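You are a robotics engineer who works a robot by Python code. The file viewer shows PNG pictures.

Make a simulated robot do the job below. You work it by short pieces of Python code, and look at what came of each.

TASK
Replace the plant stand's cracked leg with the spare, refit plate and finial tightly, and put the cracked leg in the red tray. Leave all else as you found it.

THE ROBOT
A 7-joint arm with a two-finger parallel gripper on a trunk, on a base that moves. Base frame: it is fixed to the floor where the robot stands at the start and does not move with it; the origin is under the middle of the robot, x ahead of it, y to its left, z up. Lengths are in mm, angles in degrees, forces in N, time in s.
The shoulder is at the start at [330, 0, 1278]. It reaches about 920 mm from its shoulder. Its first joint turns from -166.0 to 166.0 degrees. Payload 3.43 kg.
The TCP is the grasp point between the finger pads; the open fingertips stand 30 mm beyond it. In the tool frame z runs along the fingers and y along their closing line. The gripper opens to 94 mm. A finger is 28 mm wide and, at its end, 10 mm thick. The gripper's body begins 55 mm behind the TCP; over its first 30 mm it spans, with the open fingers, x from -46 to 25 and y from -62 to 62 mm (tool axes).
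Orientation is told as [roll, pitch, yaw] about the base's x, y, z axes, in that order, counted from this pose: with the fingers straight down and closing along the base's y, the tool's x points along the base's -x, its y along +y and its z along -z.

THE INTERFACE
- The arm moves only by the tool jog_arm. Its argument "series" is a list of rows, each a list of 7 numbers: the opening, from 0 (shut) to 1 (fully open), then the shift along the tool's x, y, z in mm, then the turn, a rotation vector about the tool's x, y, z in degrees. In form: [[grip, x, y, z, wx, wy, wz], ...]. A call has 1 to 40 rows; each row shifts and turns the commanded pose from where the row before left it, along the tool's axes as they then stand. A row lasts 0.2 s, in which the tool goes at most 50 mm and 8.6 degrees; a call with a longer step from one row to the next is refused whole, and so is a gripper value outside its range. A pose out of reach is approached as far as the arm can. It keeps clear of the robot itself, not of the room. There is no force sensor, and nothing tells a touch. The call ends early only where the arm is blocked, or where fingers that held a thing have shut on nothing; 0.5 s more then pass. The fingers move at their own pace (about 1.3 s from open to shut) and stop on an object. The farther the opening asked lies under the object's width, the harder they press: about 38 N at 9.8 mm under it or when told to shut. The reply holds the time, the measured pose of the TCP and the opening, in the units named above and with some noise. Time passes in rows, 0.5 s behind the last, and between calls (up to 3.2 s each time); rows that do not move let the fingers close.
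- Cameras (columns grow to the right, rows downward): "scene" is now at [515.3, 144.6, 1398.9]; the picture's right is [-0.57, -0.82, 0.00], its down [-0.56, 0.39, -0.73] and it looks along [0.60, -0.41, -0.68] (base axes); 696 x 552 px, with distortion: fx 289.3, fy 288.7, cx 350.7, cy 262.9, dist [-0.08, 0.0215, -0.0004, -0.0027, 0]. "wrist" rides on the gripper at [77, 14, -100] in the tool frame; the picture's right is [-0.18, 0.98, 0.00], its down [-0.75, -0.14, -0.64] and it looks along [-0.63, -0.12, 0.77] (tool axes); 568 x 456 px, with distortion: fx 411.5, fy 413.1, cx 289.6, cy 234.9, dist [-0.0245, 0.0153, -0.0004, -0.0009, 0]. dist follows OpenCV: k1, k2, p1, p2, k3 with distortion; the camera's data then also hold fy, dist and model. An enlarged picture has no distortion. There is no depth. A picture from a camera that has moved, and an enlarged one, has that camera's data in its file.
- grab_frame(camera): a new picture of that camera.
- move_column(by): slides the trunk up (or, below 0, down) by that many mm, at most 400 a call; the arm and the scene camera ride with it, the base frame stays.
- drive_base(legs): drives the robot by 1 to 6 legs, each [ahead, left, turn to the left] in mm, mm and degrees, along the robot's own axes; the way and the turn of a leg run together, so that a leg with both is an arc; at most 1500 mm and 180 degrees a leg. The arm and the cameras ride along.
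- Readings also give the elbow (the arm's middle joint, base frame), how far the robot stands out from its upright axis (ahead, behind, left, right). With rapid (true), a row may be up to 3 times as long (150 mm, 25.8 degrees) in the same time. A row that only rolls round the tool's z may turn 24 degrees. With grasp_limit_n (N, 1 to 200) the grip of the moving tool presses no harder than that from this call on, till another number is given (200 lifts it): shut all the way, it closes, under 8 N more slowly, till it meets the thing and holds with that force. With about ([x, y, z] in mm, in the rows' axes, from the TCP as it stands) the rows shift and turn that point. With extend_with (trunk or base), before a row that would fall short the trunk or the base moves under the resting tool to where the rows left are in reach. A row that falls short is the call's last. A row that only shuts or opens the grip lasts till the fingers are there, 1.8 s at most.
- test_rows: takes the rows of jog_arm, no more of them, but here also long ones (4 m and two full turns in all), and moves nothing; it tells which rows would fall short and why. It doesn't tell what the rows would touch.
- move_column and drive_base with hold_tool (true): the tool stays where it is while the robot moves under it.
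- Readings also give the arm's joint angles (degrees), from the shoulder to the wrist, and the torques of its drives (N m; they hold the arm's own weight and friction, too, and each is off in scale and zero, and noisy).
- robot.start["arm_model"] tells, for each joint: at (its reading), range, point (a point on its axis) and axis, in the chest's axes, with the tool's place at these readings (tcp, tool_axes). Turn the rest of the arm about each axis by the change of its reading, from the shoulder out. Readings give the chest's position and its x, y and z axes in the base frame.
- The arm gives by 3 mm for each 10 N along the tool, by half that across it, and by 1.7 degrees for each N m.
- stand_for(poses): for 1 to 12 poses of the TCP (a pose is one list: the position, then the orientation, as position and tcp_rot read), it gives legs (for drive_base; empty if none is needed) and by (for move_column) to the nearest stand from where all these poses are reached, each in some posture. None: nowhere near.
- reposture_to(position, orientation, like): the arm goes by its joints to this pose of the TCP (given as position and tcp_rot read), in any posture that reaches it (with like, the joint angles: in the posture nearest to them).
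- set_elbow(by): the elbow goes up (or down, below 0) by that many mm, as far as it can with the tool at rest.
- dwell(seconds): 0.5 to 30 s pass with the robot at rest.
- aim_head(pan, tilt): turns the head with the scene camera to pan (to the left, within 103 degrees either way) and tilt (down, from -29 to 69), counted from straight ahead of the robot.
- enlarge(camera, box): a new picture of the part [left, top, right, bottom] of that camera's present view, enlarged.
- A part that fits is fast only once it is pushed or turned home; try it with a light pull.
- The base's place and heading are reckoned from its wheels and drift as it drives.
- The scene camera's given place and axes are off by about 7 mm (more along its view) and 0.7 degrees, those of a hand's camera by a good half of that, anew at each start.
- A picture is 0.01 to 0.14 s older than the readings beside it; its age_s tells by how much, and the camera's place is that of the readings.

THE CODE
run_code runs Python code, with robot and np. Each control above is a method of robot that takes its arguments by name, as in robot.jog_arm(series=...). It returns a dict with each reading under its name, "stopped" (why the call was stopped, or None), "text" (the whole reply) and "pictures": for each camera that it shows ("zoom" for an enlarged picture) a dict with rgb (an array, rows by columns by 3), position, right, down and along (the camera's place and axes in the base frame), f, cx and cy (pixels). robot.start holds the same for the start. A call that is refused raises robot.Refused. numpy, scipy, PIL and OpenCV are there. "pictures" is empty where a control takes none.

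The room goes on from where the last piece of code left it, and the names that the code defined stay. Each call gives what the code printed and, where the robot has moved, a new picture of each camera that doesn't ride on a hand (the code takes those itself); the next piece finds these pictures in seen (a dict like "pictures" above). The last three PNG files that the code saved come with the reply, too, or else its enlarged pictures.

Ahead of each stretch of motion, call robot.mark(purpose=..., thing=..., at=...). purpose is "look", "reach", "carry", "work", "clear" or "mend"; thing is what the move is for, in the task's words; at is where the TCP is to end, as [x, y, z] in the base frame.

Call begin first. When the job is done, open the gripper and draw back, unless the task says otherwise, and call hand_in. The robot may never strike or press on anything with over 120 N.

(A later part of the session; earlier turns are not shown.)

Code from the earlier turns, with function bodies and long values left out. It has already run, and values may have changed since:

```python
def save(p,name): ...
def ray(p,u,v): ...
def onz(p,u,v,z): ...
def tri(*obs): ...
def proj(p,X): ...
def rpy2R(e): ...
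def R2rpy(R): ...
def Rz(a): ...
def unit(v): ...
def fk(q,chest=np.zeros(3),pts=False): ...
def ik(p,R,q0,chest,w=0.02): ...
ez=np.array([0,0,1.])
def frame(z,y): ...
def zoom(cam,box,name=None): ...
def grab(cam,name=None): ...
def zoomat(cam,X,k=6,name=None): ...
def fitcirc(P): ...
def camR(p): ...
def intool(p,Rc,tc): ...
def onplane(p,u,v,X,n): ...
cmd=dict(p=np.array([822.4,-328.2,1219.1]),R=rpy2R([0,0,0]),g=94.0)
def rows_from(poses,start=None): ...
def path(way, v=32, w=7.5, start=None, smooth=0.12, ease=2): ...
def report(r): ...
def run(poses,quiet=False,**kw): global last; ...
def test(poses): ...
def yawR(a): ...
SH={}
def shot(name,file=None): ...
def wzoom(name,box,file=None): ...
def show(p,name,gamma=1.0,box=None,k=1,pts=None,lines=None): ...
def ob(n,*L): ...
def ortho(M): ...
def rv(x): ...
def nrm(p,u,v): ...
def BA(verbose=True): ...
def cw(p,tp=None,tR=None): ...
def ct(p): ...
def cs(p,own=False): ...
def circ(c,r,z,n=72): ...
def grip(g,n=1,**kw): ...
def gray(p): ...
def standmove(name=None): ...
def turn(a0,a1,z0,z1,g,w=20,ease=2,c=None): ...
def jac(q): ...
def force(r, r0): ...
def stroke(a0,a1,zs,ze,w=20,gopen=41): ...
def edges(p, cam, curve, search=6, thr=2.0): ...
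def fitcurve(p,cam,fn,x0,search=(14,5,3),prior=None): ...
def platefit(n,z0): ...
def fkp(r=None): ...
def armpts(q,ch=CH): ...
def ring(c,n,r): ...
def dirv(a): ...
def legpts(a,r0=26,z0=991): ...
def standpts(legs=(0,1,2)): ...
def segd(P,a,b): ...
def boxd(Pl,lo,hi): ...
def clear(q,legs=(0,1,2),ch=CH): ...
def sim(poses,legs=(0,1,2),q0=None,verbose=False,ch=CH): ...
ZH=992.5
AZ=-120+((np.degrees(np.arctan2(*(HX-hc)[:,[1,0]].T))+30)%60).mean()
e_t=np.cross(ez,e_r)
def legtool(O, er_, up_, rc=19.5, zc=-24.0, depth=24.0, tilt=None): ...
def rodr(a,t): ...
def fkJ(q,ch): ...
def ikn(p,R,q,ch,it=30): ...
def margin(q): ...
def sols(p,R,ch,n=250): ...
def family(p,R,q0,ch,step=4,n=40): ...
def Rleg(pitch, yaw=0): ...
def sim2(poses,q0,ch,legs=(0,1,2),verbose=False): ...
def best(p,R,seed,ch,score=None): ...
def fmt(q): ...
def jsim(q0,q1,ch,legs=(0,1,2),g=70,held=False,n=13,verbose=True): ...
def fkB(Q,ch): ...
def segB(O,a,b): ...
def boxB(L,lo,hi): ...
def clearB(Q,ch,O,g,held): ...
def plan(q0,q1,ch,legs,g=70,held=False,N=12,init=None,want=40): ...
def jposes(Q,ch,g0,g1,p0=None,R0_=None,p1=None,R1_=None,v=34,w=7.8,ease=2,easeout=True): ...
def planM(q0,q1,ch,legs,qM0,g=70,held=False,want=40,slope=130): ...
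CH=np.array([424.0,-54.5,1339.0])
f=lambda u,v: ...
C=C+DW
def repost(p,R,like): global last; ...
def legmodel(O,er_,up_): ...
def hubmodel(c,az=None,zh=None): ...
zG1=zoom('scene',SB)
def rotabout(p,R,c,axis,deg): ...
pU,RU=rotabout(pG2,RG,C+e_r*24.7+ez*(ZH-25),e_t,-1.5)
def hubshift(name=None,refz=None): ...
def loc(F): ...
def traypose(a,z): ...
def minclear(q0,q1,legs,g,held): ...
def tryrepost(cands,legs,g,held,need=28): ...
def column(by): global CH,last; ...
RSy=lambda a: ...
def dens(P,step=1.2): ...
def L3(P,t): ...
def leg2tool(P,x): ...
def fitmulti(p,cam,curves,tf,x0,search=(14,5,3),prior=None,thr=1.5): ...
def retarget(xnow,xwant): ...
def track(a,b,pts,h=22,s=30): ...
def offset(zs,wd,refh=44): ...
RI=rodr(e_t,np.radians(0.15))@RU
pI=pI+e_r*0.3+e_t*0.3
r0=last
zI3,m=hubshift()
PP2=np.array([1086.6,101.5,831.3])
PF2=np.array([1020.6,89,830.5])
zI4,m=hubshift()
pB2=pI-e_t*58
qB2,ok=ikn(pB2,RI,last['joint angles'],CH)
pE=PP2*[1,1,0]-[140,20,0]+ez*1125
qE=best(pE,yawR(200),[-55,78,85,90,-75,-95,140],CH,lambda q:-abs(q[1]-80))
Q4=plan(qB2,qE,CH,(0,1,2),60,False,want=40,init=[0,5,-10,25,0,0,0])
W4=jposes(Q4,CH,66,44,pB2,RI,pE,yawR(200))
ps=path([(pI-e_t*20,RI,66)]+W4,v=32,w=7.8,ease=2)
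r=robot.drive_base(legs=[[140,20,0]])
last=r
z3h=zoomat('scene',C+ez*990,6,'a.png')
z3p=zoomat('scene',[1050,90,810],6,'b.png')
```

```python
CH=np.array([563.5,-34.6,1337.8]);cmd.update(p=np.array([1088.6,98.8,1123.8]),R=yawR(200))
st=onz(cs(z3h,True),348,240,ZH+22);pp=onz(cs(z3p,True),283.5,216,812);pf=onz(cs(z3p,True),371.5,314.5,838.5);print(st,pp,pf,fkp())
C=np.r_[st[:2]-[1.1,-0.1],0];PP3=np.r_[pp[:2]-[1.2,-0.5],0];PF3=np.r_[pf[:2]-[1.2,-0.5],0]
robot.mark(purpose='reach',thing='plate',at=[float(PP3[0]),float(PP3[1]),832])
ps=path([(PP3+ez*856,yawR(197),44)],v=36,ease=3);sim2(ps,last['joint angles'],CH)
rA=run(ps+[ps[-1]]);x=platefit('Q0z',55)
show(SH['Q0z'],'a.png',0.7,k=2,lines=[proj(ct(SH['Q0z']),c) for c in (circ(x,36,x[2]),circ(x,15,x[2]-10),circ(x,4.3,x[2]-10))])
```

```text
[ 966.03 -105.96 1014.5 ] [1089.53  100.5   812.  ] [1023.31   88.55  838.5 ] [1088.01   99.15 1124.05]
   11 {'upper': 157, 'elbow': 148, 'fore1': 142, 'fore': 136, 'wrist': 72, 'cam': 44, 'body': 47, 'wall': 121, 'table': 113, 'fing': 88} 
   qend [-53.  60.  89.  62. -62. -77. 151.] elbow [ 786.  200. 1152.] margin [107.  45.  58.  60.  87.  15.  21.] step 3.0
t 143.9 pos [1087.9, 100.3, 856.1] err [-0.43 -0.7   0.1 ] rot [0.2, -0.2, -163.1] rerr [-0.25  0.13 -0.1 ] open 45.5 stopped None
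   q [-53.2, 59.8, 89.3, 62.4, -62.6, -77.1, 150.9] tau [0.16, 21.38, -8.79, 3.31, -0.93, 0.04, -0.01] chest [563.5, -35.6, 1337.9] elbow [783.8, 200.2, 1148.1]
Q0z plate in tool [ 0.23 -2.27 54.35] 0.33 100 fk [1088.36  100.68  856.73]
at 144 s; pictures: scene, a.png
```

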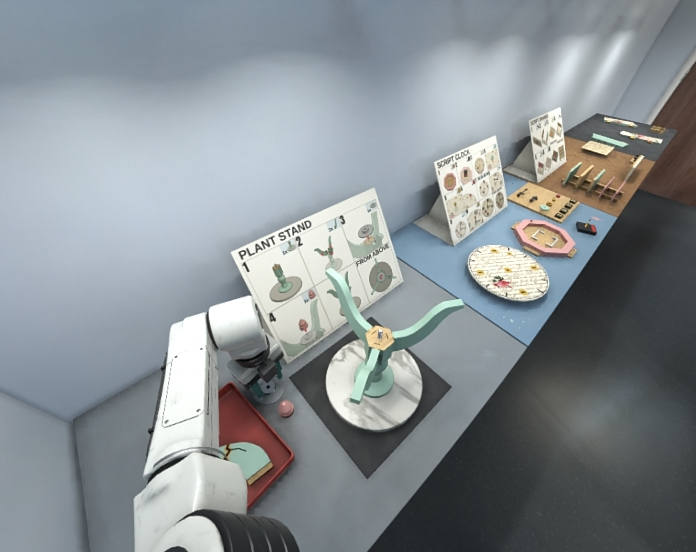

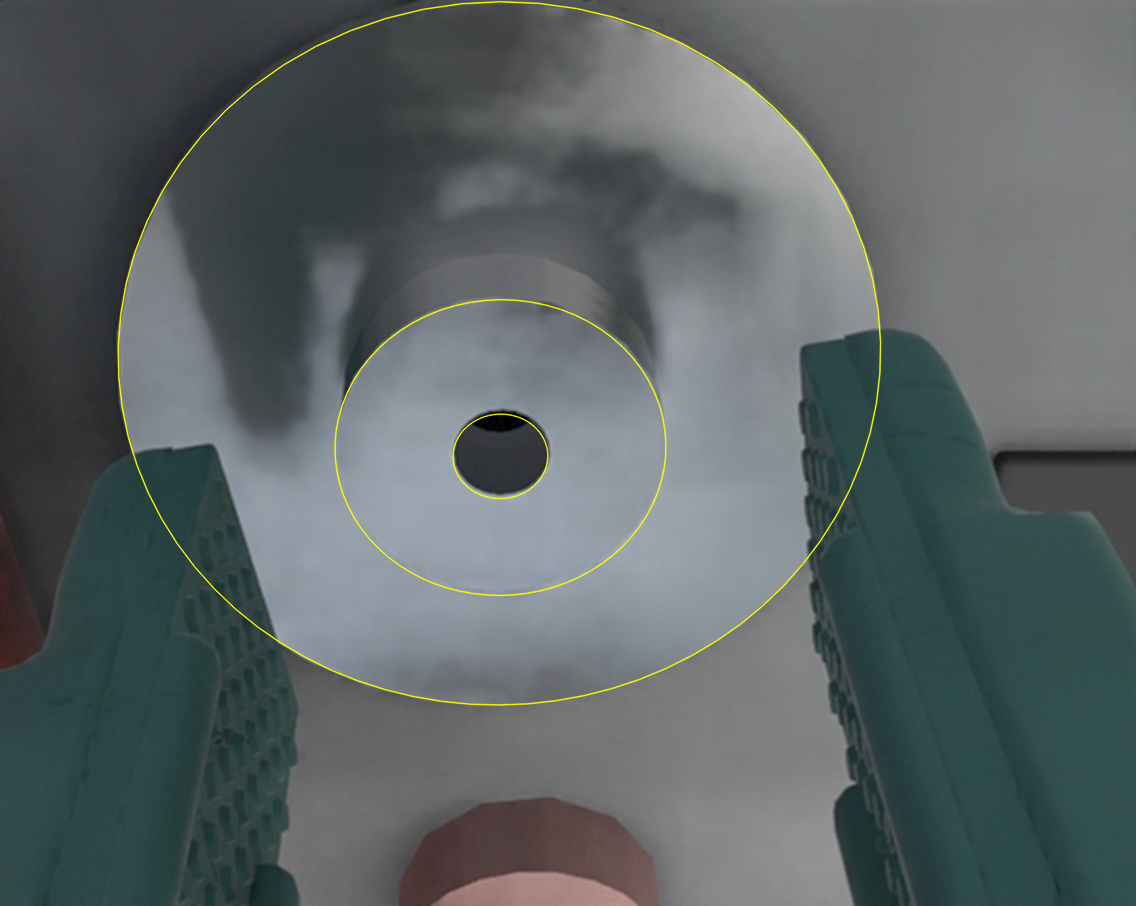

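```python
off=cmd['R']@x;tgt=cmd['p']+np.r_[off[:2]*0.9,off[2]+31.1];DP=tgt-PP3;print(tgt)
ps=path([(tgt+ez*8,None,40),(tgt,None,38)],v=9,ease=1)
r=run(ps+[(tgt,cmd['R'],38),(tgt,cmd['R'],0)]);xq=platefit('Q1z',31.1)
robot.mark(purpose='carry',thing='plate',at=[float(C[0]),float(C[1]),1025])
ps=path([(tgt*[1,1,0]+ez*1040,None,0),(C+ez*1076+unit(PP3-C)*30,None,0),(C+ez*1062,None,0)],v=36,ease=3);sim2([(a,b,72) for a,b,c in ps],last['joint angles'],CH)
if 27<r['opening']<31:
    rP=run(ps+[ps[-1]]);xq=platefit('Q2z',31.1)
    show(SH['Q2z'],'a.png',0.7,k=2);HB=[322,292,438,384];zq=zoom('scene',HB);show(zq,'b.png',0.8,box=[180,90,520,390],k=3)
```

```text
[1087.93  103.01  832.75]
t 146.0 pos [1088.4, 101.6, 832.3] err [ 0.47 -1.41 -0.45] rot [0.1, -0.2, -163.1] rerr [-0.15  0.16 -0.1 ] open 28.6 stopped None
   q [-51.9, 58.0, 89.1, 58.7, -61.8, -74.8, 152.7] tau [0.81, 20.88, -7.94, 3.3, -1.12, -0.07, -0.11] chest [563.5, -35.6, 1337.9] elbow [785.4, 188.4, 1140.9]
Q1z plate in tool [-0.44 -0.16 31.1 ] 0.31 87 fk [1088.36  100.28  833.41]
   16 {'upper': 151, 'elbow': 141, 'fore1': 128, 'fore': 129, 'wrist': 66, 'cam': 43, 'body': 39, 'wall': 125, 'table': 99, 'fing': 5} 
   qend [ -46.   69.   84.  110.  -72. -102.  103.] elbow [ 831.  190. 1207.] margin [107.  52.  58.  37.  91.  12.  19.] step 6.0
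t 149.6 pos [964.8, -107.5, 1062.2] err [-0.13 -1.64  0.2 ] rot [0.0, 0.1, -163.1] rerr [ 0.03 -0.1  -0.1 ] open 28.6 stopped None
   q [-46.3, 71.9, 86.8, 109.8, -74.0, -98.8, 101.5] tau [0.18, 17.62, -11.0, 1.72, -1.05, 0.04, -0.09] chest [563.1, -35.9, 1338.7] elbow [835.4, 195.2, 1225.6]
Q2z plate in tool [-0.49 -0.13 31.18] 0.37 90 fk [ 963.26 -108.23 1061.72]
at 150 s; pictures: scene, a.png, b.png
```

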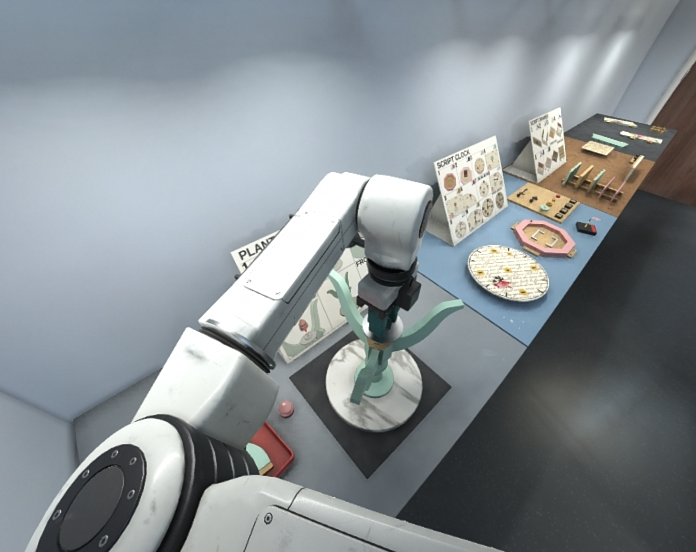

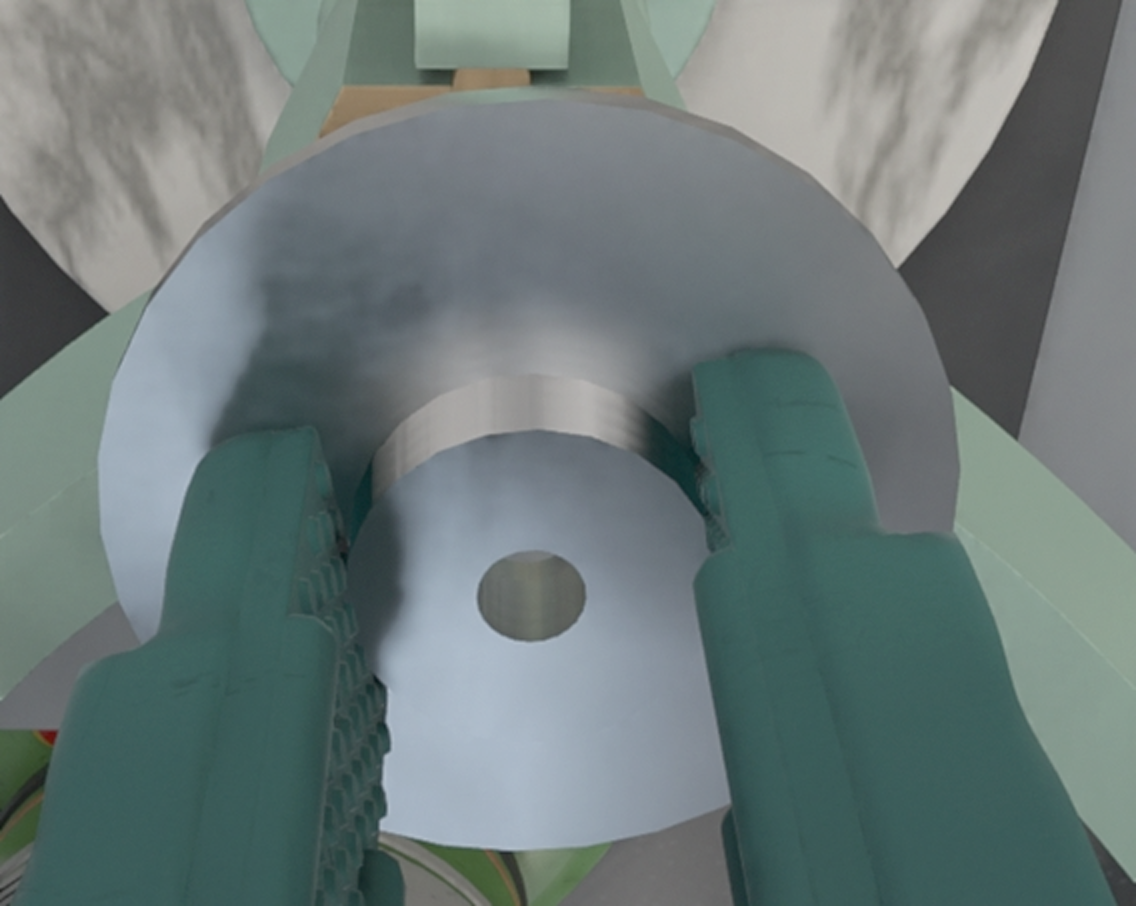

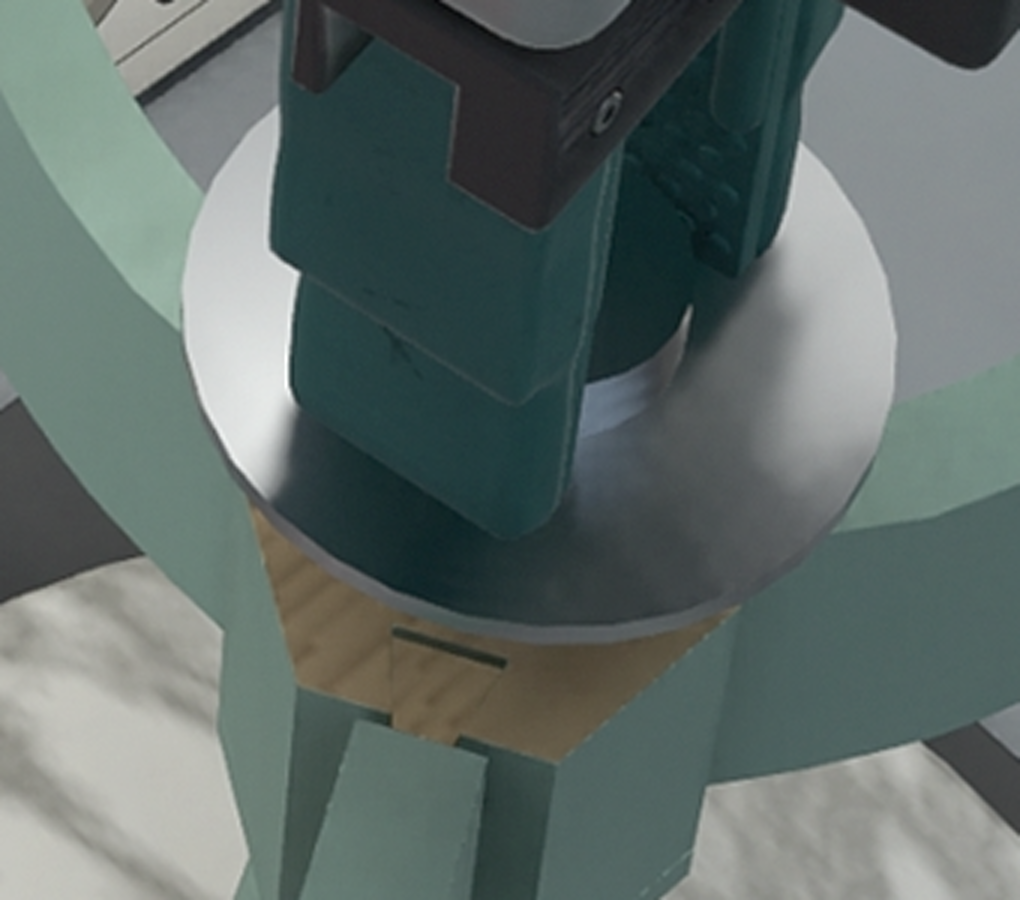

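```python
def hubcurves(az_list):
    out=[]
    for a in az_list:
        e=dirv(a);t=np.cross(ez,e);P=lambda r,s:e*r+t*s
        out+=[np.linspace(P(25.3,-6.5),P(25.3,6.5),16),np.linspace(P(26,7),P(44,7),20),np.linspace(P(26,-7),P(44,-7),20),np.linspace(P(24,-13.3),P(24,-4.3),12),np.linspace(P(24,13.3),P(24,4.3),12)]
        for s in (1,-1): out.append(np.linspace(dirv(a+30*s)*27.7,dirv(a+90*s)*27.7,30)[1:9])
    return out
def stud_vs_tool(pw,ps_,xplate,guess,R=None):
    # returns the vector from the TCP to the hub's top centre (base axes)
    R=cmd['R'] if R is None else R
    cam=cw(pw,np.zeros(3),R);xh,e1,k1,_=fitmulti(pw,cam,hubcurves([AZ+120]),lambda c,x:c+np.r_[x,guess[2]],guess[:2],(6,3,2))
    cam2=cs(ps_,True);hs,e2,k2,_=fitmulti(ps_,cam2,hubcurves([AZ+240]),lambda c,x:c+np.r_[x,ZH],HS0,(5,3,2));hs=np.r_[hs,ZH]
    pl=R@xplate;g=hs-np.r_[xh,guess[2]]+pl
    pc,e3,k3=fitcurve(ps_,cam2,lambda x:circ(x,36.0,g[2],120),g[:2],(5,3,2));pc=np.r_[pc,g[2]]
    o1=np.r_[xh,guess[2]];d1=unit(o1-cam['position']);o2=hs-pc+pl;d2=unit(pc-cam2['position'])
    A=np.zeros((3,3));b=np.zeros(3)
    for o,d in ((o1,d1),(o2,d2)): M=np.eye(3)-np.outer(d,d);A+=M;b+=M@o
    X=np.linalg.solve(A,b);print('  wrist',o1,e1,k1,'scene',o2,e2,k2,round(e3,2),k3,'gap',round(np.linalg.norm(np.cross(X-o1,d1))*2,2))
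    show(pw,'a.png',0.7,k=2,lines=[proj(cam,c+X) for c in hubcurves([AZ+120])])
    show(ps_,'b.png',0.8,box=[180,90,520,390],k=3,lines=[proj(cam2,c+hs) for c in hubcurves([AZ+240])]+[proj(cam2,circ(hs-X+pl,36,(hs-X+pl)[2]))])
    return X
f=lambda u,v:(180+(u+.5)/3-.5,90+(v+.5)/3-.5)
HS0=((onz(cs(zq,True),*f(297,684),ZH)+onz(cs(zq,True),*f(556,764),ZH))/2-dirv(AZ+240)*24)[:2];print(HS0)
cam=cw(SH['Q2z'],np.zeros(3),cmd['R']);g=onz(cam,246,34,-70.5)-dirv(AZ+120)*25.3;print(g)
X=stud_vs_tool(SH['Q2z'],zq,xq,g);print('hub from tcp',X,'hub from plate centre',X-cmd['R']@xq)
cam=cw(SH['P3z'],np.zeros(3),cmd['R']);print('ref P3z',fitmulti(SH['P3z'],cam,hubcurves([AZ+120]),lambda c,x:c+np.r_[x,-70.2],[0,0],(6,3,2))[:3])
```

```text
[ 966.15 -105.86]
[  0.05   3.04 -70.5 ]
  wrist [ -0.07   3.11 -70.5 ] 0.53 63 scene [  0.34   2.67 -70.5 ] 0.24 96 0.42 103 gap 0.22
hub from tcp [  0.11   3.05 -69.97] hub from plate centre [  0.62   3.06 -38.79]
ref P3z (array([ 0.29, -0.06]), 0.57, 61)
at 150 s; pictures: a.png, b.png
```

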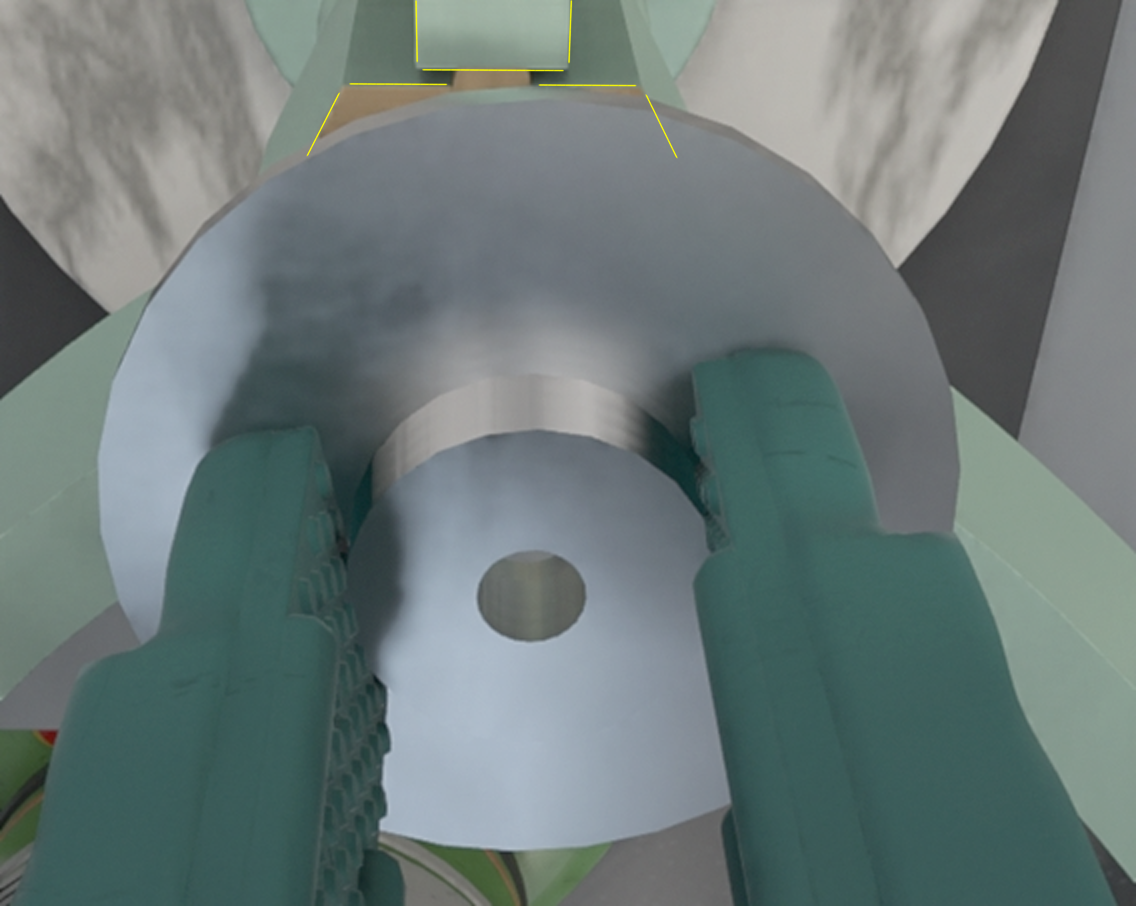

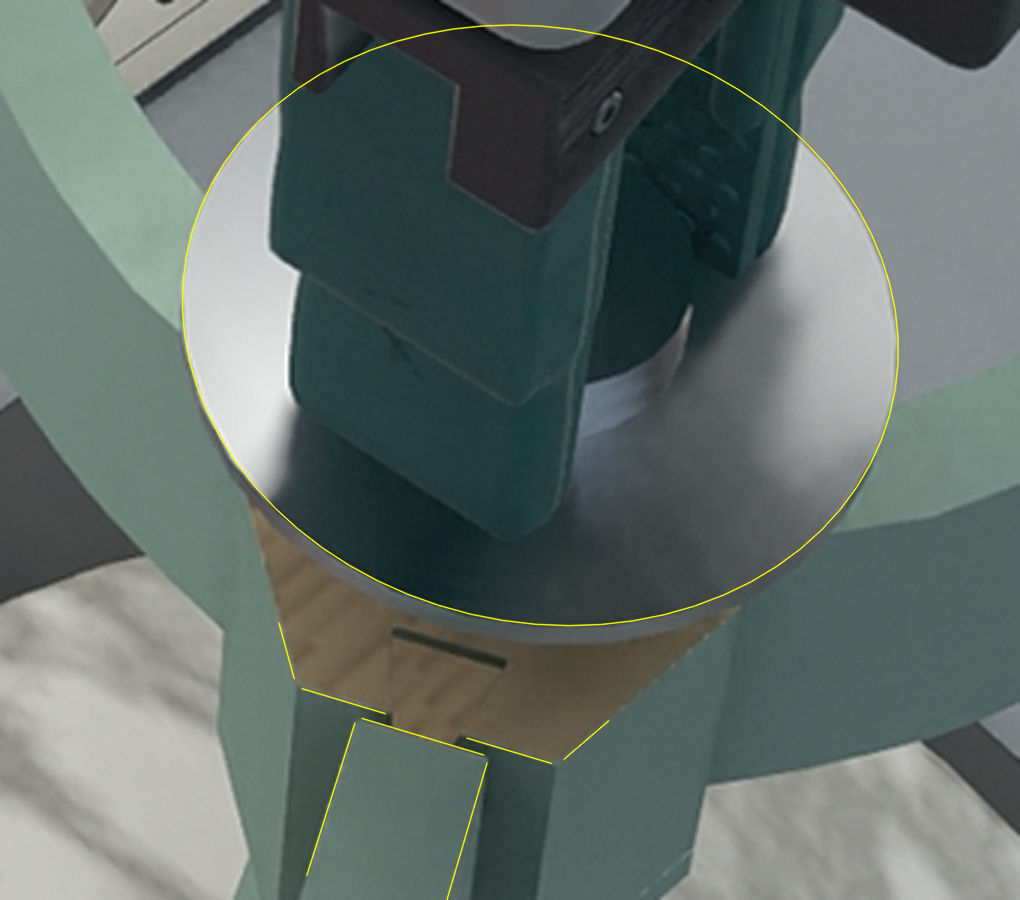

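```python
d=X-cmd['R']@xq
tgt=cmd['p']+np.r_[d[:2]*0.75,-11.3];ps=path([(tgt,None,0)],v=6,ease=1);rP=run(ps+[ps[-1]])
wzoom('Q3z',[170,40,450,265]);zq=zoom('scene',HB)
X=stud_vs_tool(SH['Q3z'],zq,xq,np.array([-0.5,0,-58.7]));d=X-cmd['R']@xq;print('hub from plate centre',d,fkp())
```

```text
t 150.5 pos [965.7, -105.5, 1050.4] err [ 0.31 -1.94 -0.3 ] rot [0.0, 0.1, -163.1] rerr [ 0.03 -0.1  -0.1 ] open 28.6 stopped None
   q [-46.8, 71.1, 87.8, 109.4, -72.9, -98.1, 102.2] tau [0.01, 17.98, -10.92, 2.26, -1.0, 0.06, -0.08] chest [563.1, -35.8, 1338.7] elbow [831.6, 196.1, 1220.0]
  wrist [  0.73   0.76 -58.7 ] 0.33 36 scene [ -0.99   0.88 -58.7 ] 0.47 95 0.23 102 gap 0.54
hub from plate centre [  0.34   0.4  -29.09] [ 964.17 -104.72 1050.21]
at 151 s; pictures: scene, a.png, b.png
```

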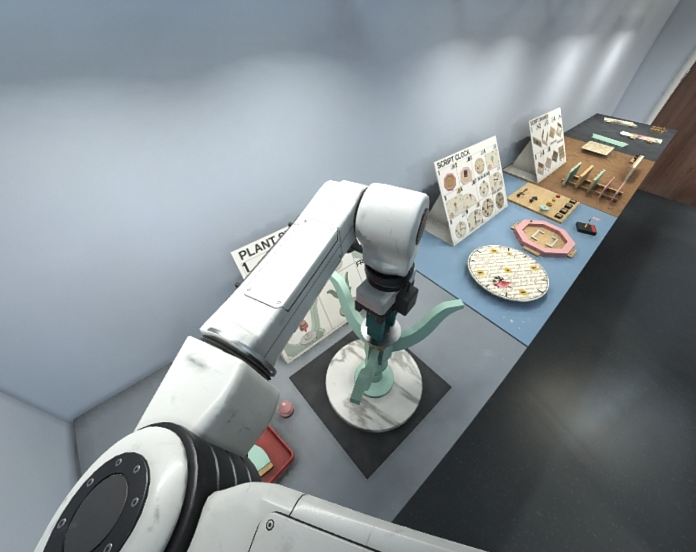

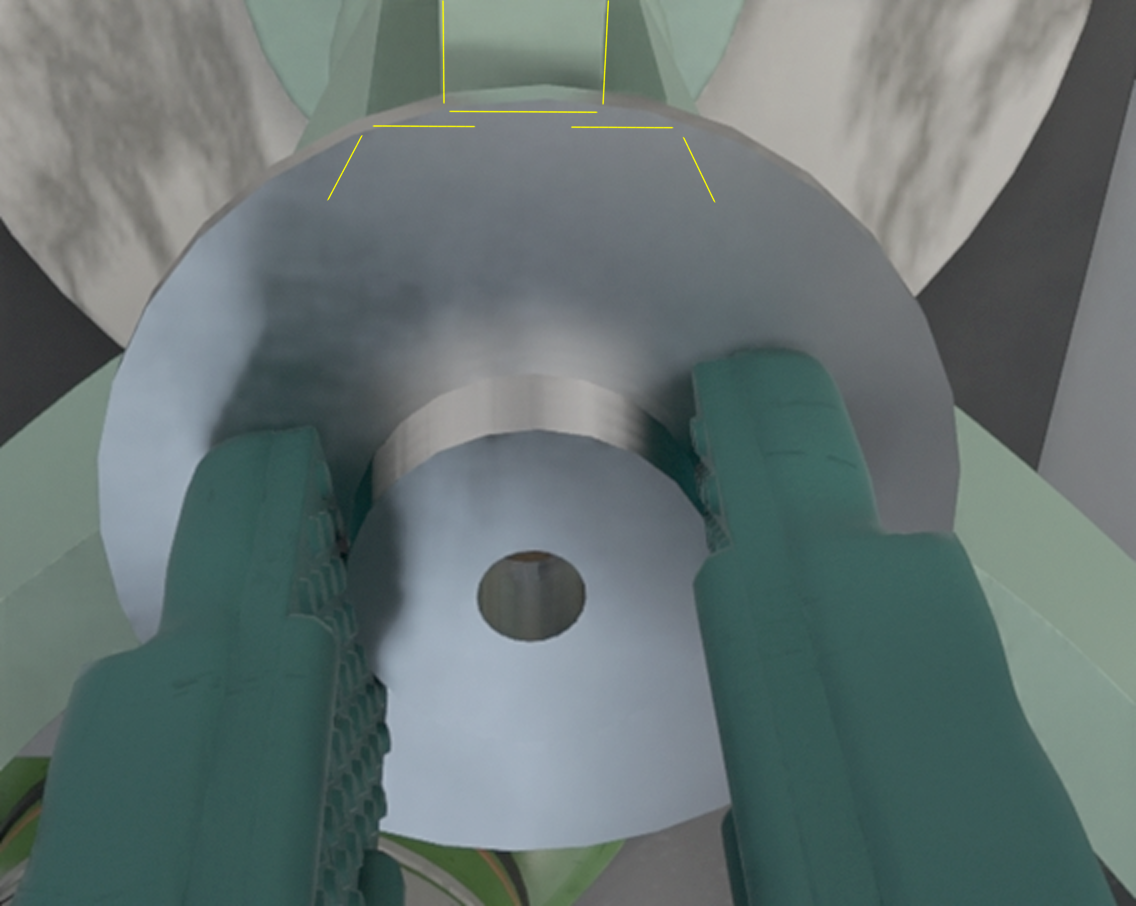

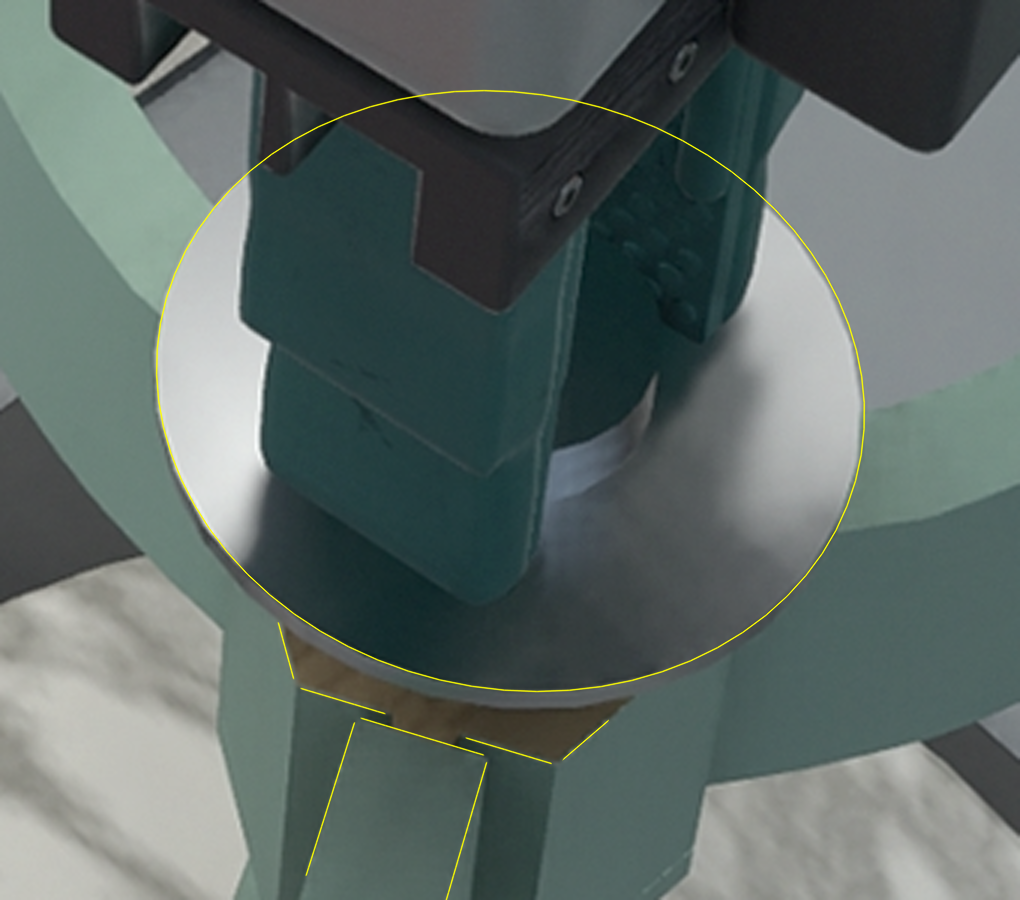

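```python
robot.mark(purpose='work',thing='plate',at=[float(cmd['p'][0]),float(cmd['p'][1]),1025.5])
p0=cmd['p']+[-0.2,0.4,0];fz=fkp()[2]
r=run([(p0-ez*1.2,cmd['R'],0),(p0-ez*3,cmd['R'],0),(p0-ez*5.5,cmd['R'],0)]);F=force(r,rP);print(F,fkp())
if F[2]>-4.5 and fz-fkp()[2]>4:
    r=run(path([(p0-ez*25.3,None,0)],v=5,ease=1));F=force(r,rP);print(F,fkp())
    while F[2]>-3.5 and cmd['p'][2]>p0[2]-28:
        r=run([(cmd['p']-ez*1.2,cmd['R'],0)]);F=force(r,rP);print(F,fkp())
xq=platefit('Q4z',31.1);show(SH['Q4z'],'a.png',0.7,k=2,lines=[proj(ct(SH['Q4z']),circ(xq,3,xq[2]-19))]);zq=zoom('scene',HB);show(zq,'b.png',0.8,box=[180,90,520,390],k=3)
```

```text
t 151.6 pos [965.2, -104.1, 1045.9] err [ 0.01 -0.94  0.7 ] rot [0.0, 0.1, -163.1] rerr [ 0.03 -0.1  -0.1 ] open 28.6 stopped None
   q [-47.0, 70.7, 88.3, 109.3, -72.3, -97.7, 102.4] tau [0.72, 18.12, -10.63, 2.75, -1.03, -0.03, -0.08] chest [563.1, -35.9, 1338.7] elbow [827.6, 196.4, 1218.3]
[-0.92 -0.77  0.12  0.18 -0.09 -0.01] [ 964.09 -104.33 1045.01]
t 152.9 pos [964.7, -104.0, 1026.2] err [-0.49 -0.84  0.8 ] rot [0.0, 0.0, -163.1] rerr [ 0.   0.  -0.1] open 28.6 stopped None
   q [-47.5, 69.2, 90.0, 108.4, -70.3, -96.3, 103.4] tau [-0.08, 17.84, -10.75, 2.29, -1.07, 0.01, -0.12] chest [563.1, -35.8, 1338.7] elbow [827.4, 192.5, 1207.3]
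[-0.46  0.12 -0.22 -0.02  0.    0.04] [ 964.9  -103.44 1025.83]
t 153.4 pos [964.7, -104.0, 1026.1] err [-0.49 -0.84  1.9 ] rot [0.1, 0.0, -163.1] rerr [-0.1  -0.03 -0.1 ] open 28.6 stopped None
   q [-47.6, 69.2, 90.0, 108.4, -70.3, -96.2, 103.4] tau [-0.87, 16.67, -8.59, 2.71, -0.73, -0.47, -0.18] chest [563.1, -35.9, 1338.8] elbow [827.4, 192.5, 1207.3]
[-3.29  1.85 -5.12  0.01 -0.27  0.08] [ 965.2  -103.05 1025.83]
Q4z plate in tool [-0.48 -0.14 31.11] 0.33 91 fk [ 964.8  -104.35 1026.83]
at 153 s; pictures: scene, a.png, b.png
```

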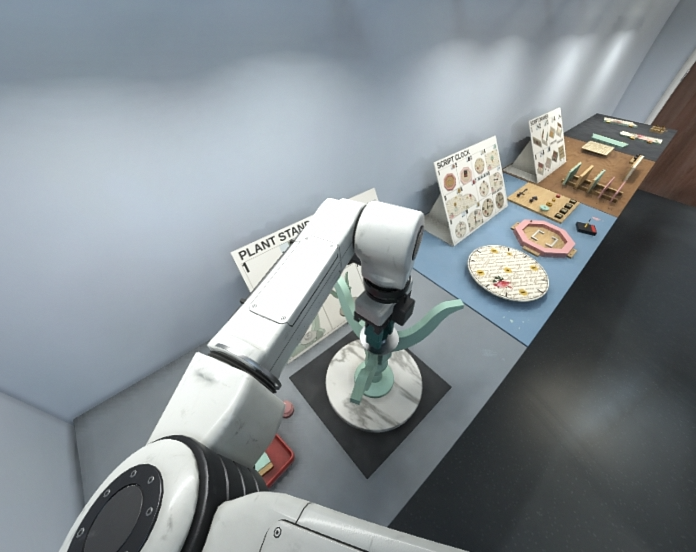

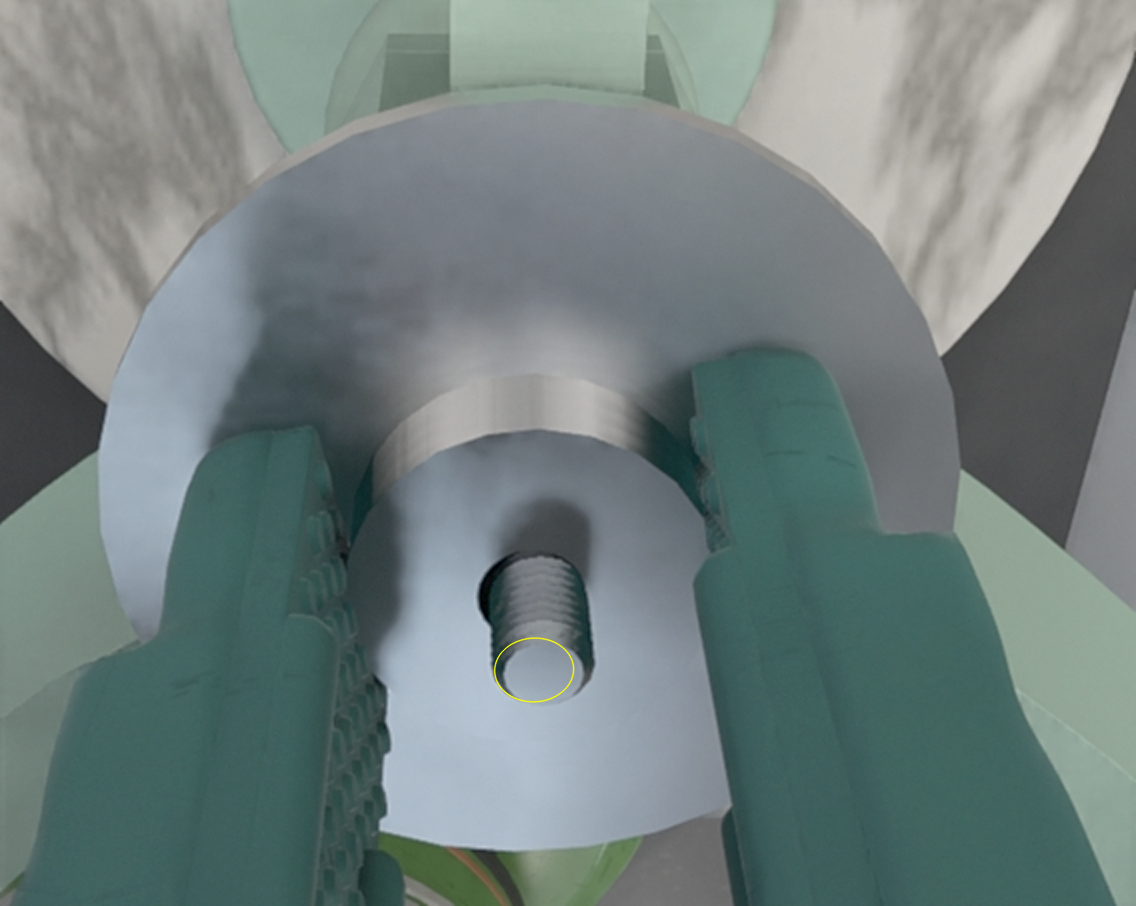

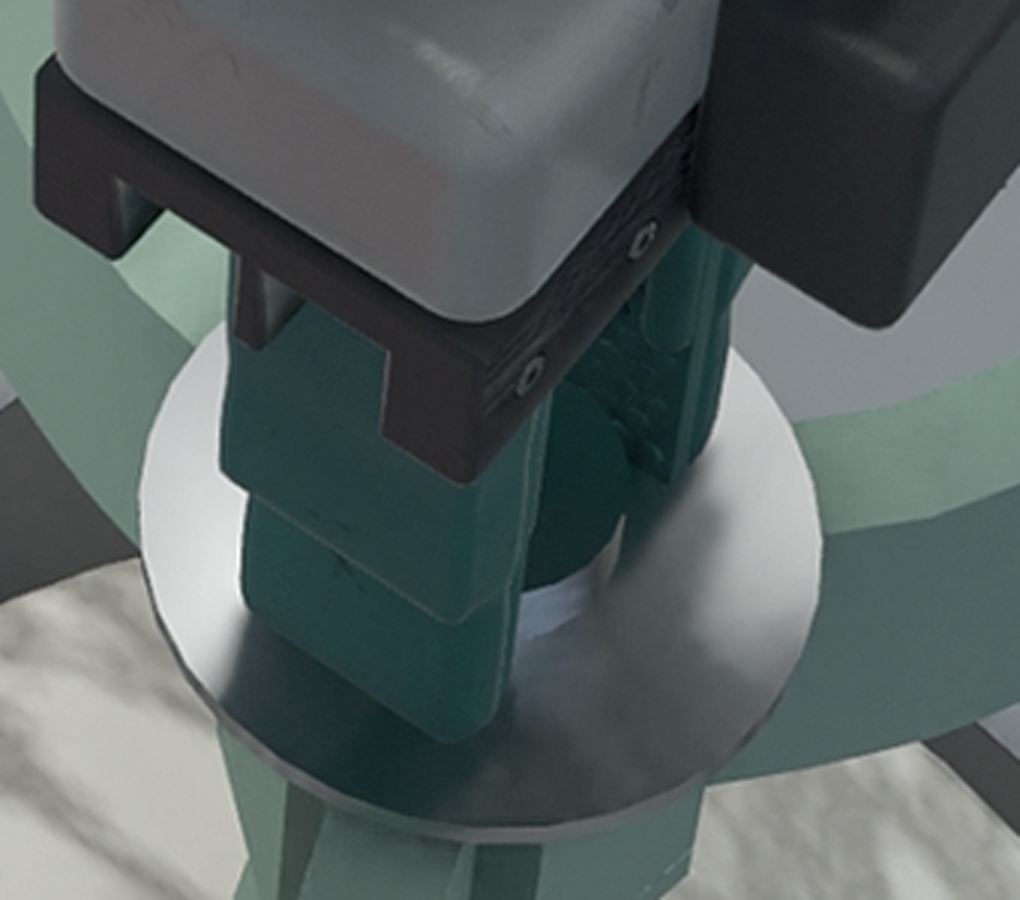

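```python
C=np.array([964.6,-104.0,0])
robot.mark(purpose='clear',thing='plate',at=[964.6,-104,1070])
run([(cmd['p']+ez*1,cmd['R'],44)])
PF4=PF3+np.r_[DP[:2],0]+[-0.3,-0.3,0]
robot.mark(purpose='reach',thing='finial',at=[float(PF4[0]),float(PF4[1]),831])
ps=path([(C+ez*1058,None,44),(C+ez*1072+unit(PF4-C)*30,None,44),(PF4+ez*1040,None,44),(PF4+ez*880,None,44)],v=36,ease=3);sim2(ps,last['joint angles'],CH)
print(np.array([p[0] for p in ps[:5]]))
rA=run(ps+[ps[-1]]);wzoom('R0z',[170,0,450,225])
def fincurves():
    a=np.radians(np.linspace(-70,70,40));return [circ([0,0],2.8,0,24),np.c_[15.8*np.cos(a),15.8*np.sin(a),np.full(40,27.)],np.c_[15.8*np.cos(a),15.8*np.sin(a),np.full(40,39.)]]
def finfit(n,x0,search=(12,5,3),draw=None):
    p=SH[n];x,e,k,_=fitmulti(p,ct(p),fincurves(),lambda c,x:c+x,np.array(x0,float),search,prior=[5,5,.3]);print(n,'finial top in tool',x,e,k)
    if draw: show(p,draw,0.7,k=2,lines=[proj(ct(p),c+x) for c in fincurves()])
    return x
xf=finfit('R0z',[0,0,42],draw='a.png')
for n in ('C1z','C8z'): finfit(n,[0,0,-8],(8,4,3))
zPl=zoom('scene',HB,'b.png')
```

```text
t 154.1 pos [964.8, -103.9, 1026.1] err [-0.39 -0.74  0.9 ] rot [0.1, 0.1, -163.1] rerr [-0.07 -0.12 -0.1 ] open 43.5 stopped None
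   q [-47.6, 69.2, 90.0, 108.4, -70.2, -96.2, 103.4] tau [0.25, 17.59, -9.85, 2.3, -0.79, -0.09, -0.03] chest [563.0, -35.8, 1338.7] elbow [827.4, 192.5, 1207.3]
   15 {'upper': 169, 'elbow': 160, 'fore1': 124, 'fore': 119, 'wrist': 64, 'cam': 44, 'body': 35, 'wall': 93, 'table': 137, 'fing': -7} 
   qend [-64.  62.  98.  83. -63. -80. 140.] elbow [ 737.  243. 1160.] margin [99. 50. 49. 38. 89. 16. 32.] step 5.0
[[ 965.04 -103.37 1033.57]
 [ 965.75 -100.48 1048.16]
 [ 969.97  -85.72 1061.24]
 [ 977.96  -58.2  1066.9 ]
 [ 987.12  -26.82 1062.67]]
t 157.6 pos [1020.4, 90.4, 879.7] err [-1.02 -0.36 -0.3 ] rot [0.1, 0.1, -163.1] rerr [-0.07 -0.12 -0.1 ] open 44.1 stopped None
   q [-64.7, 61.5, 97.2, 82.7, -62.3, -80.1, 141.0] tau [0.22, 19.32, -10.12, 4.18, -1.01, -0.07, -0.09] chest [563.1, -35.8, 1339.2] elbow [735.0, 240.9, 1156.0]
R0z finial top in tool [ 0.35  0.45 42.03] 0.4 14
C1z finial top in tool [ 0.53 -0.01 -9.37] 0.52 104
C8z finial top in tool [ 1.13  0.02 -8.19] 0.47 105
at 158 s; pictures: scene, a.png, b.png
```

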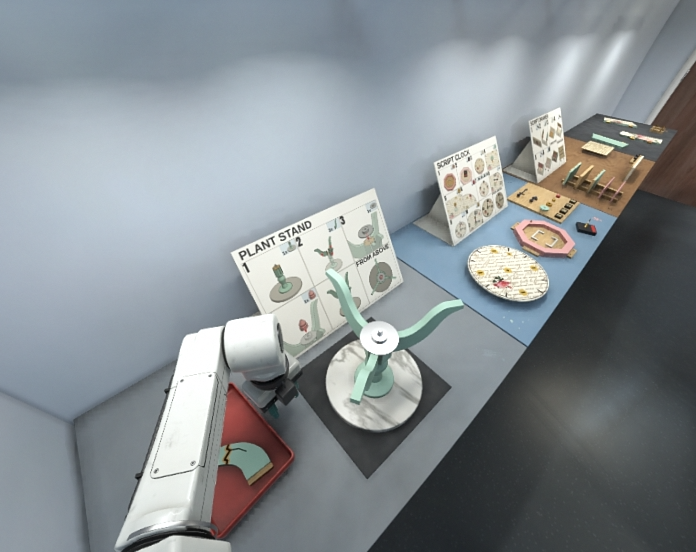

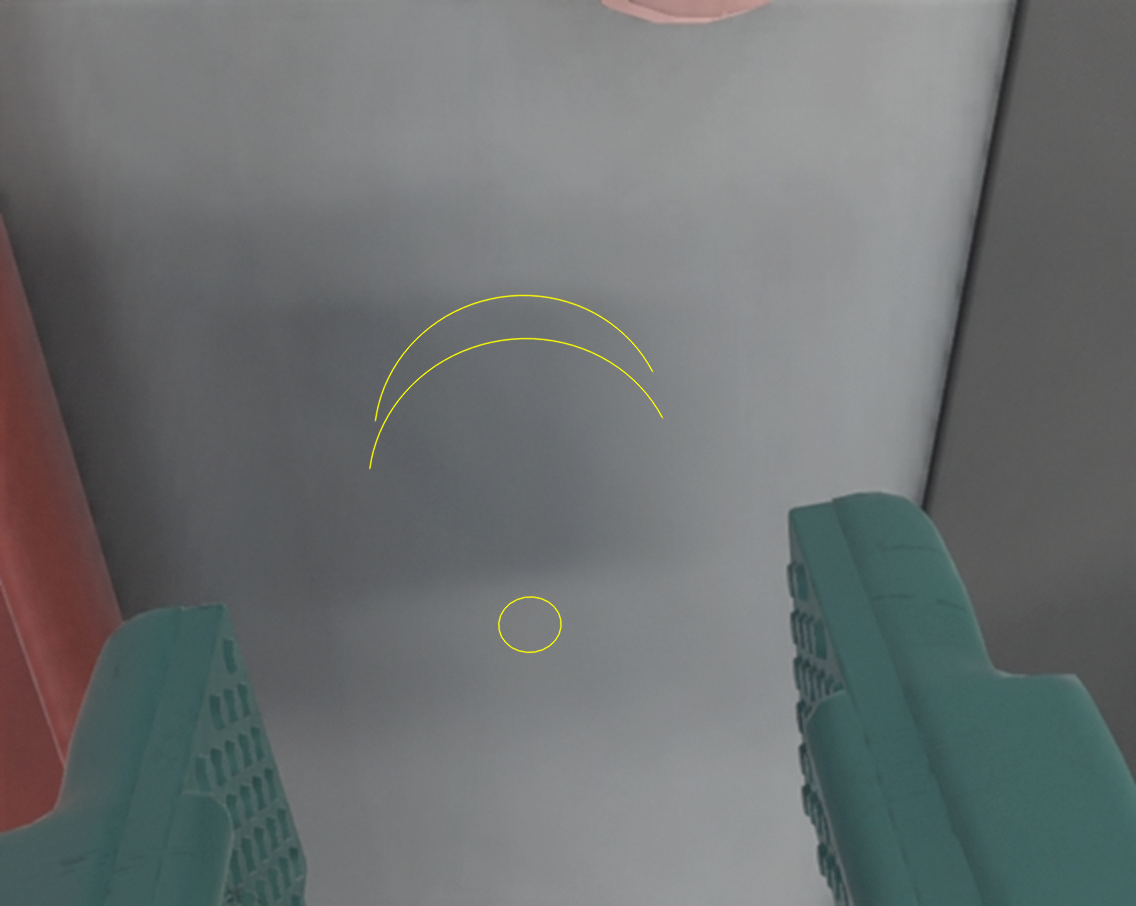

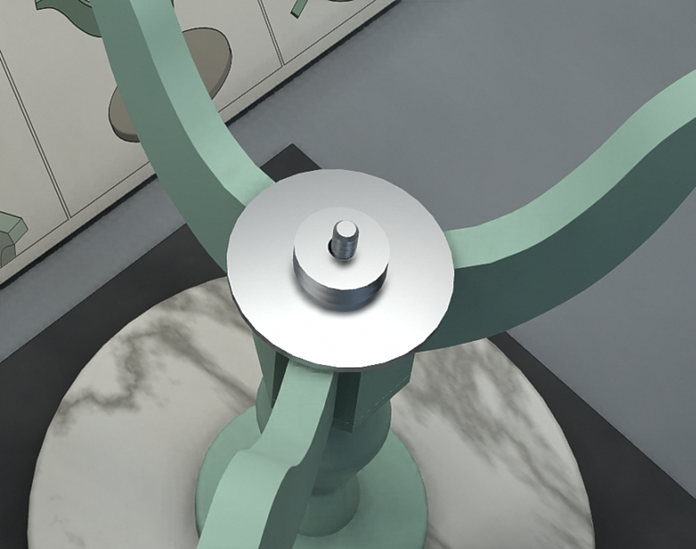

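```python
shot('R1');show(SH['R1'],'a.png',0.8,k=2);wzoom('R1z',[270,0,410,112],'b.png');zR=zoomat('scene',[1080,80,830],4,'c.png')
print(last['text']);print(np.array([p[0] for p in ps]))
print([onz(cw(SH['R0z']),342,11,z) for z in (800,815,830)])
```

```text
time: 157.6
position: [1020.4, 90.4, 879.7]
tcp_rot: [0.1, 0.1, -163.1]
opening: 44.1
joint angles: [-64.7, 61.5, 97.2, 82.7, -62.3, -80.1, 141.0]
joint torques: [0.22, 19.32, -10.12, 4.18, -1.01, -0.07, -0.09]
elbow: [735.0, 240.9, 1156.0]
joints allow a turn about the tool's z of: [30.0, -350.0]
trunk travel left (down, up): [-534.0, 76.0]
robot x, y, heading: [235.7, -33.6, -0.1]
stands out: [890.0, 450.0, 356.0, 311.0]
chest position: [563.1, -35.8, 1339.2]
chest axes: [[1.0, 0.0007, -0.0002], [-0.0007, 1.0, -0.0001], [0.0002, 0.0001, 1.0]]
head pan, tilt: [-34.6, 43.1]
[[ 965.04 -103.37 1033.57]
 [ 965.75 -100.48 1048.16]
 [ 969.97  -85.72 1061.24]
 [ 977.96  -58.2  1066.9 ]
 [ 987.12  -26.82 1062.67]
 [ 996.33    4.78 1056.58]
 [1005.55   36.38 1050.49]
 [1014.32   66.44 1043.05]
 [1019.8    85.21 1025.84]
 [1021.42   90.76  997.17]
 [1021.42   90.76  963.7 ]
 [1021.42   90.76  930.22]
 [1021.42   90.76  905.11]
 [1021.42   90.76  888.37]
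 [1021.42   90.76  880.  ]]
[array([1063.87,   80.95,  800.  ]), array([1066.57,   82.95,  815.  ]), array([1069.28,   84.96,  830.  ])]
at 158 s; pictures: a.png, b.png, c.png
```

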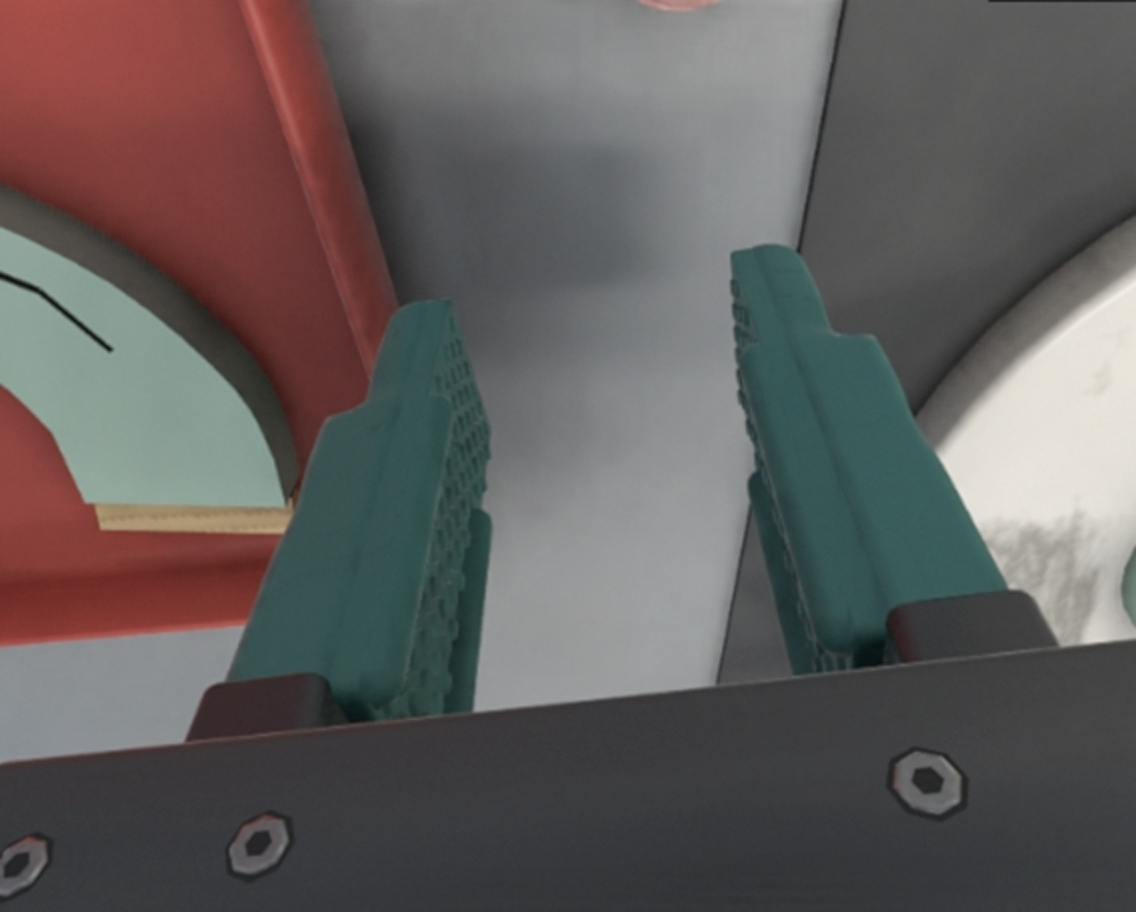

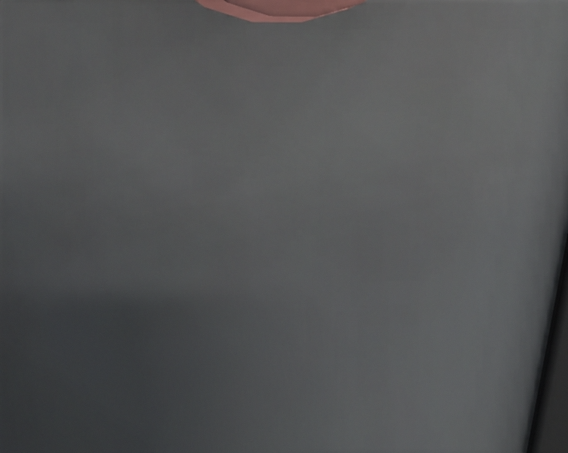

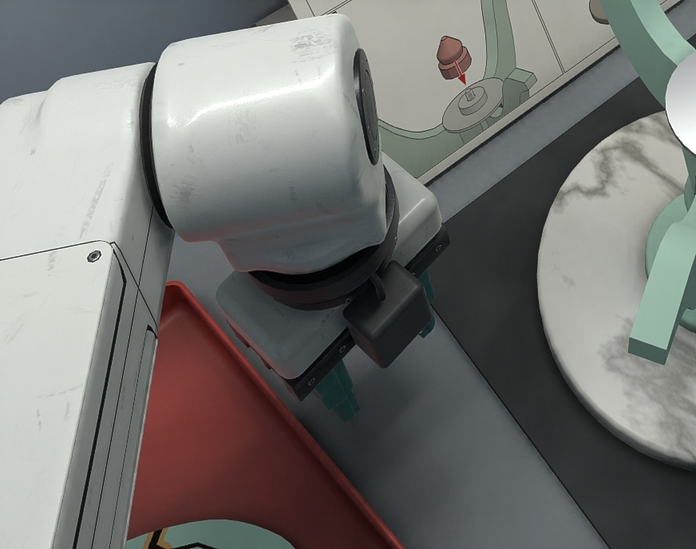

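```python
PF5=np.array([1082,86,0.])
robot.mark(purpose='reach',thing='finial',at=[1082,86,831])
ps=path([(PF5+ez*882,None,46)],v=24,ease=1);sim2(ps,last['joint angles'],CH)
rA=run(ps+[ps[-1]]);wzoom('R2z',[170,0,450,225]);shot('R2','b.png')
xf=finfit('R2z',[0,0,44],(25,10,4,3),draw='a.png')
```

```text
4 {'upper': 170, 'elbow': 161, 'fore1': 148, 'fore': 137, 'wrist': 84, 'cam': 45, 'body': 65, 'wall': 127, 'table': 138, 'fing': 56} 
   qend [-54.  63.  92.  69. -65. -79. 146.] elbow [ 786.  210. 1167.] margin [99. 61. 50. 64. 99. 35. 26.] step 5.0
t 158.7 pos [1082.5, 86.2, 881.2] err [ 0.5  0.2 -0.8] rot [0.2, -0.1, -163.1] rerr [-0.22  0.04 -0.1 ] open 46.7 stopped None
   q [-54.1, 62.9, 92.3, 68.2, -65.5, -78.3, 145.9] tau [-0.08, 21.74, -9.12, 3.37, -0.91, 0.1, -0.18] chest [563.1, -35.8, 1339.0] elbow [783.8, 208.2, 1171.1]
R2z finial top in tool [-0.06  0.89 40.4 ] 0.46 103
at 159 s; pictures: scene, b.png, a.png
```

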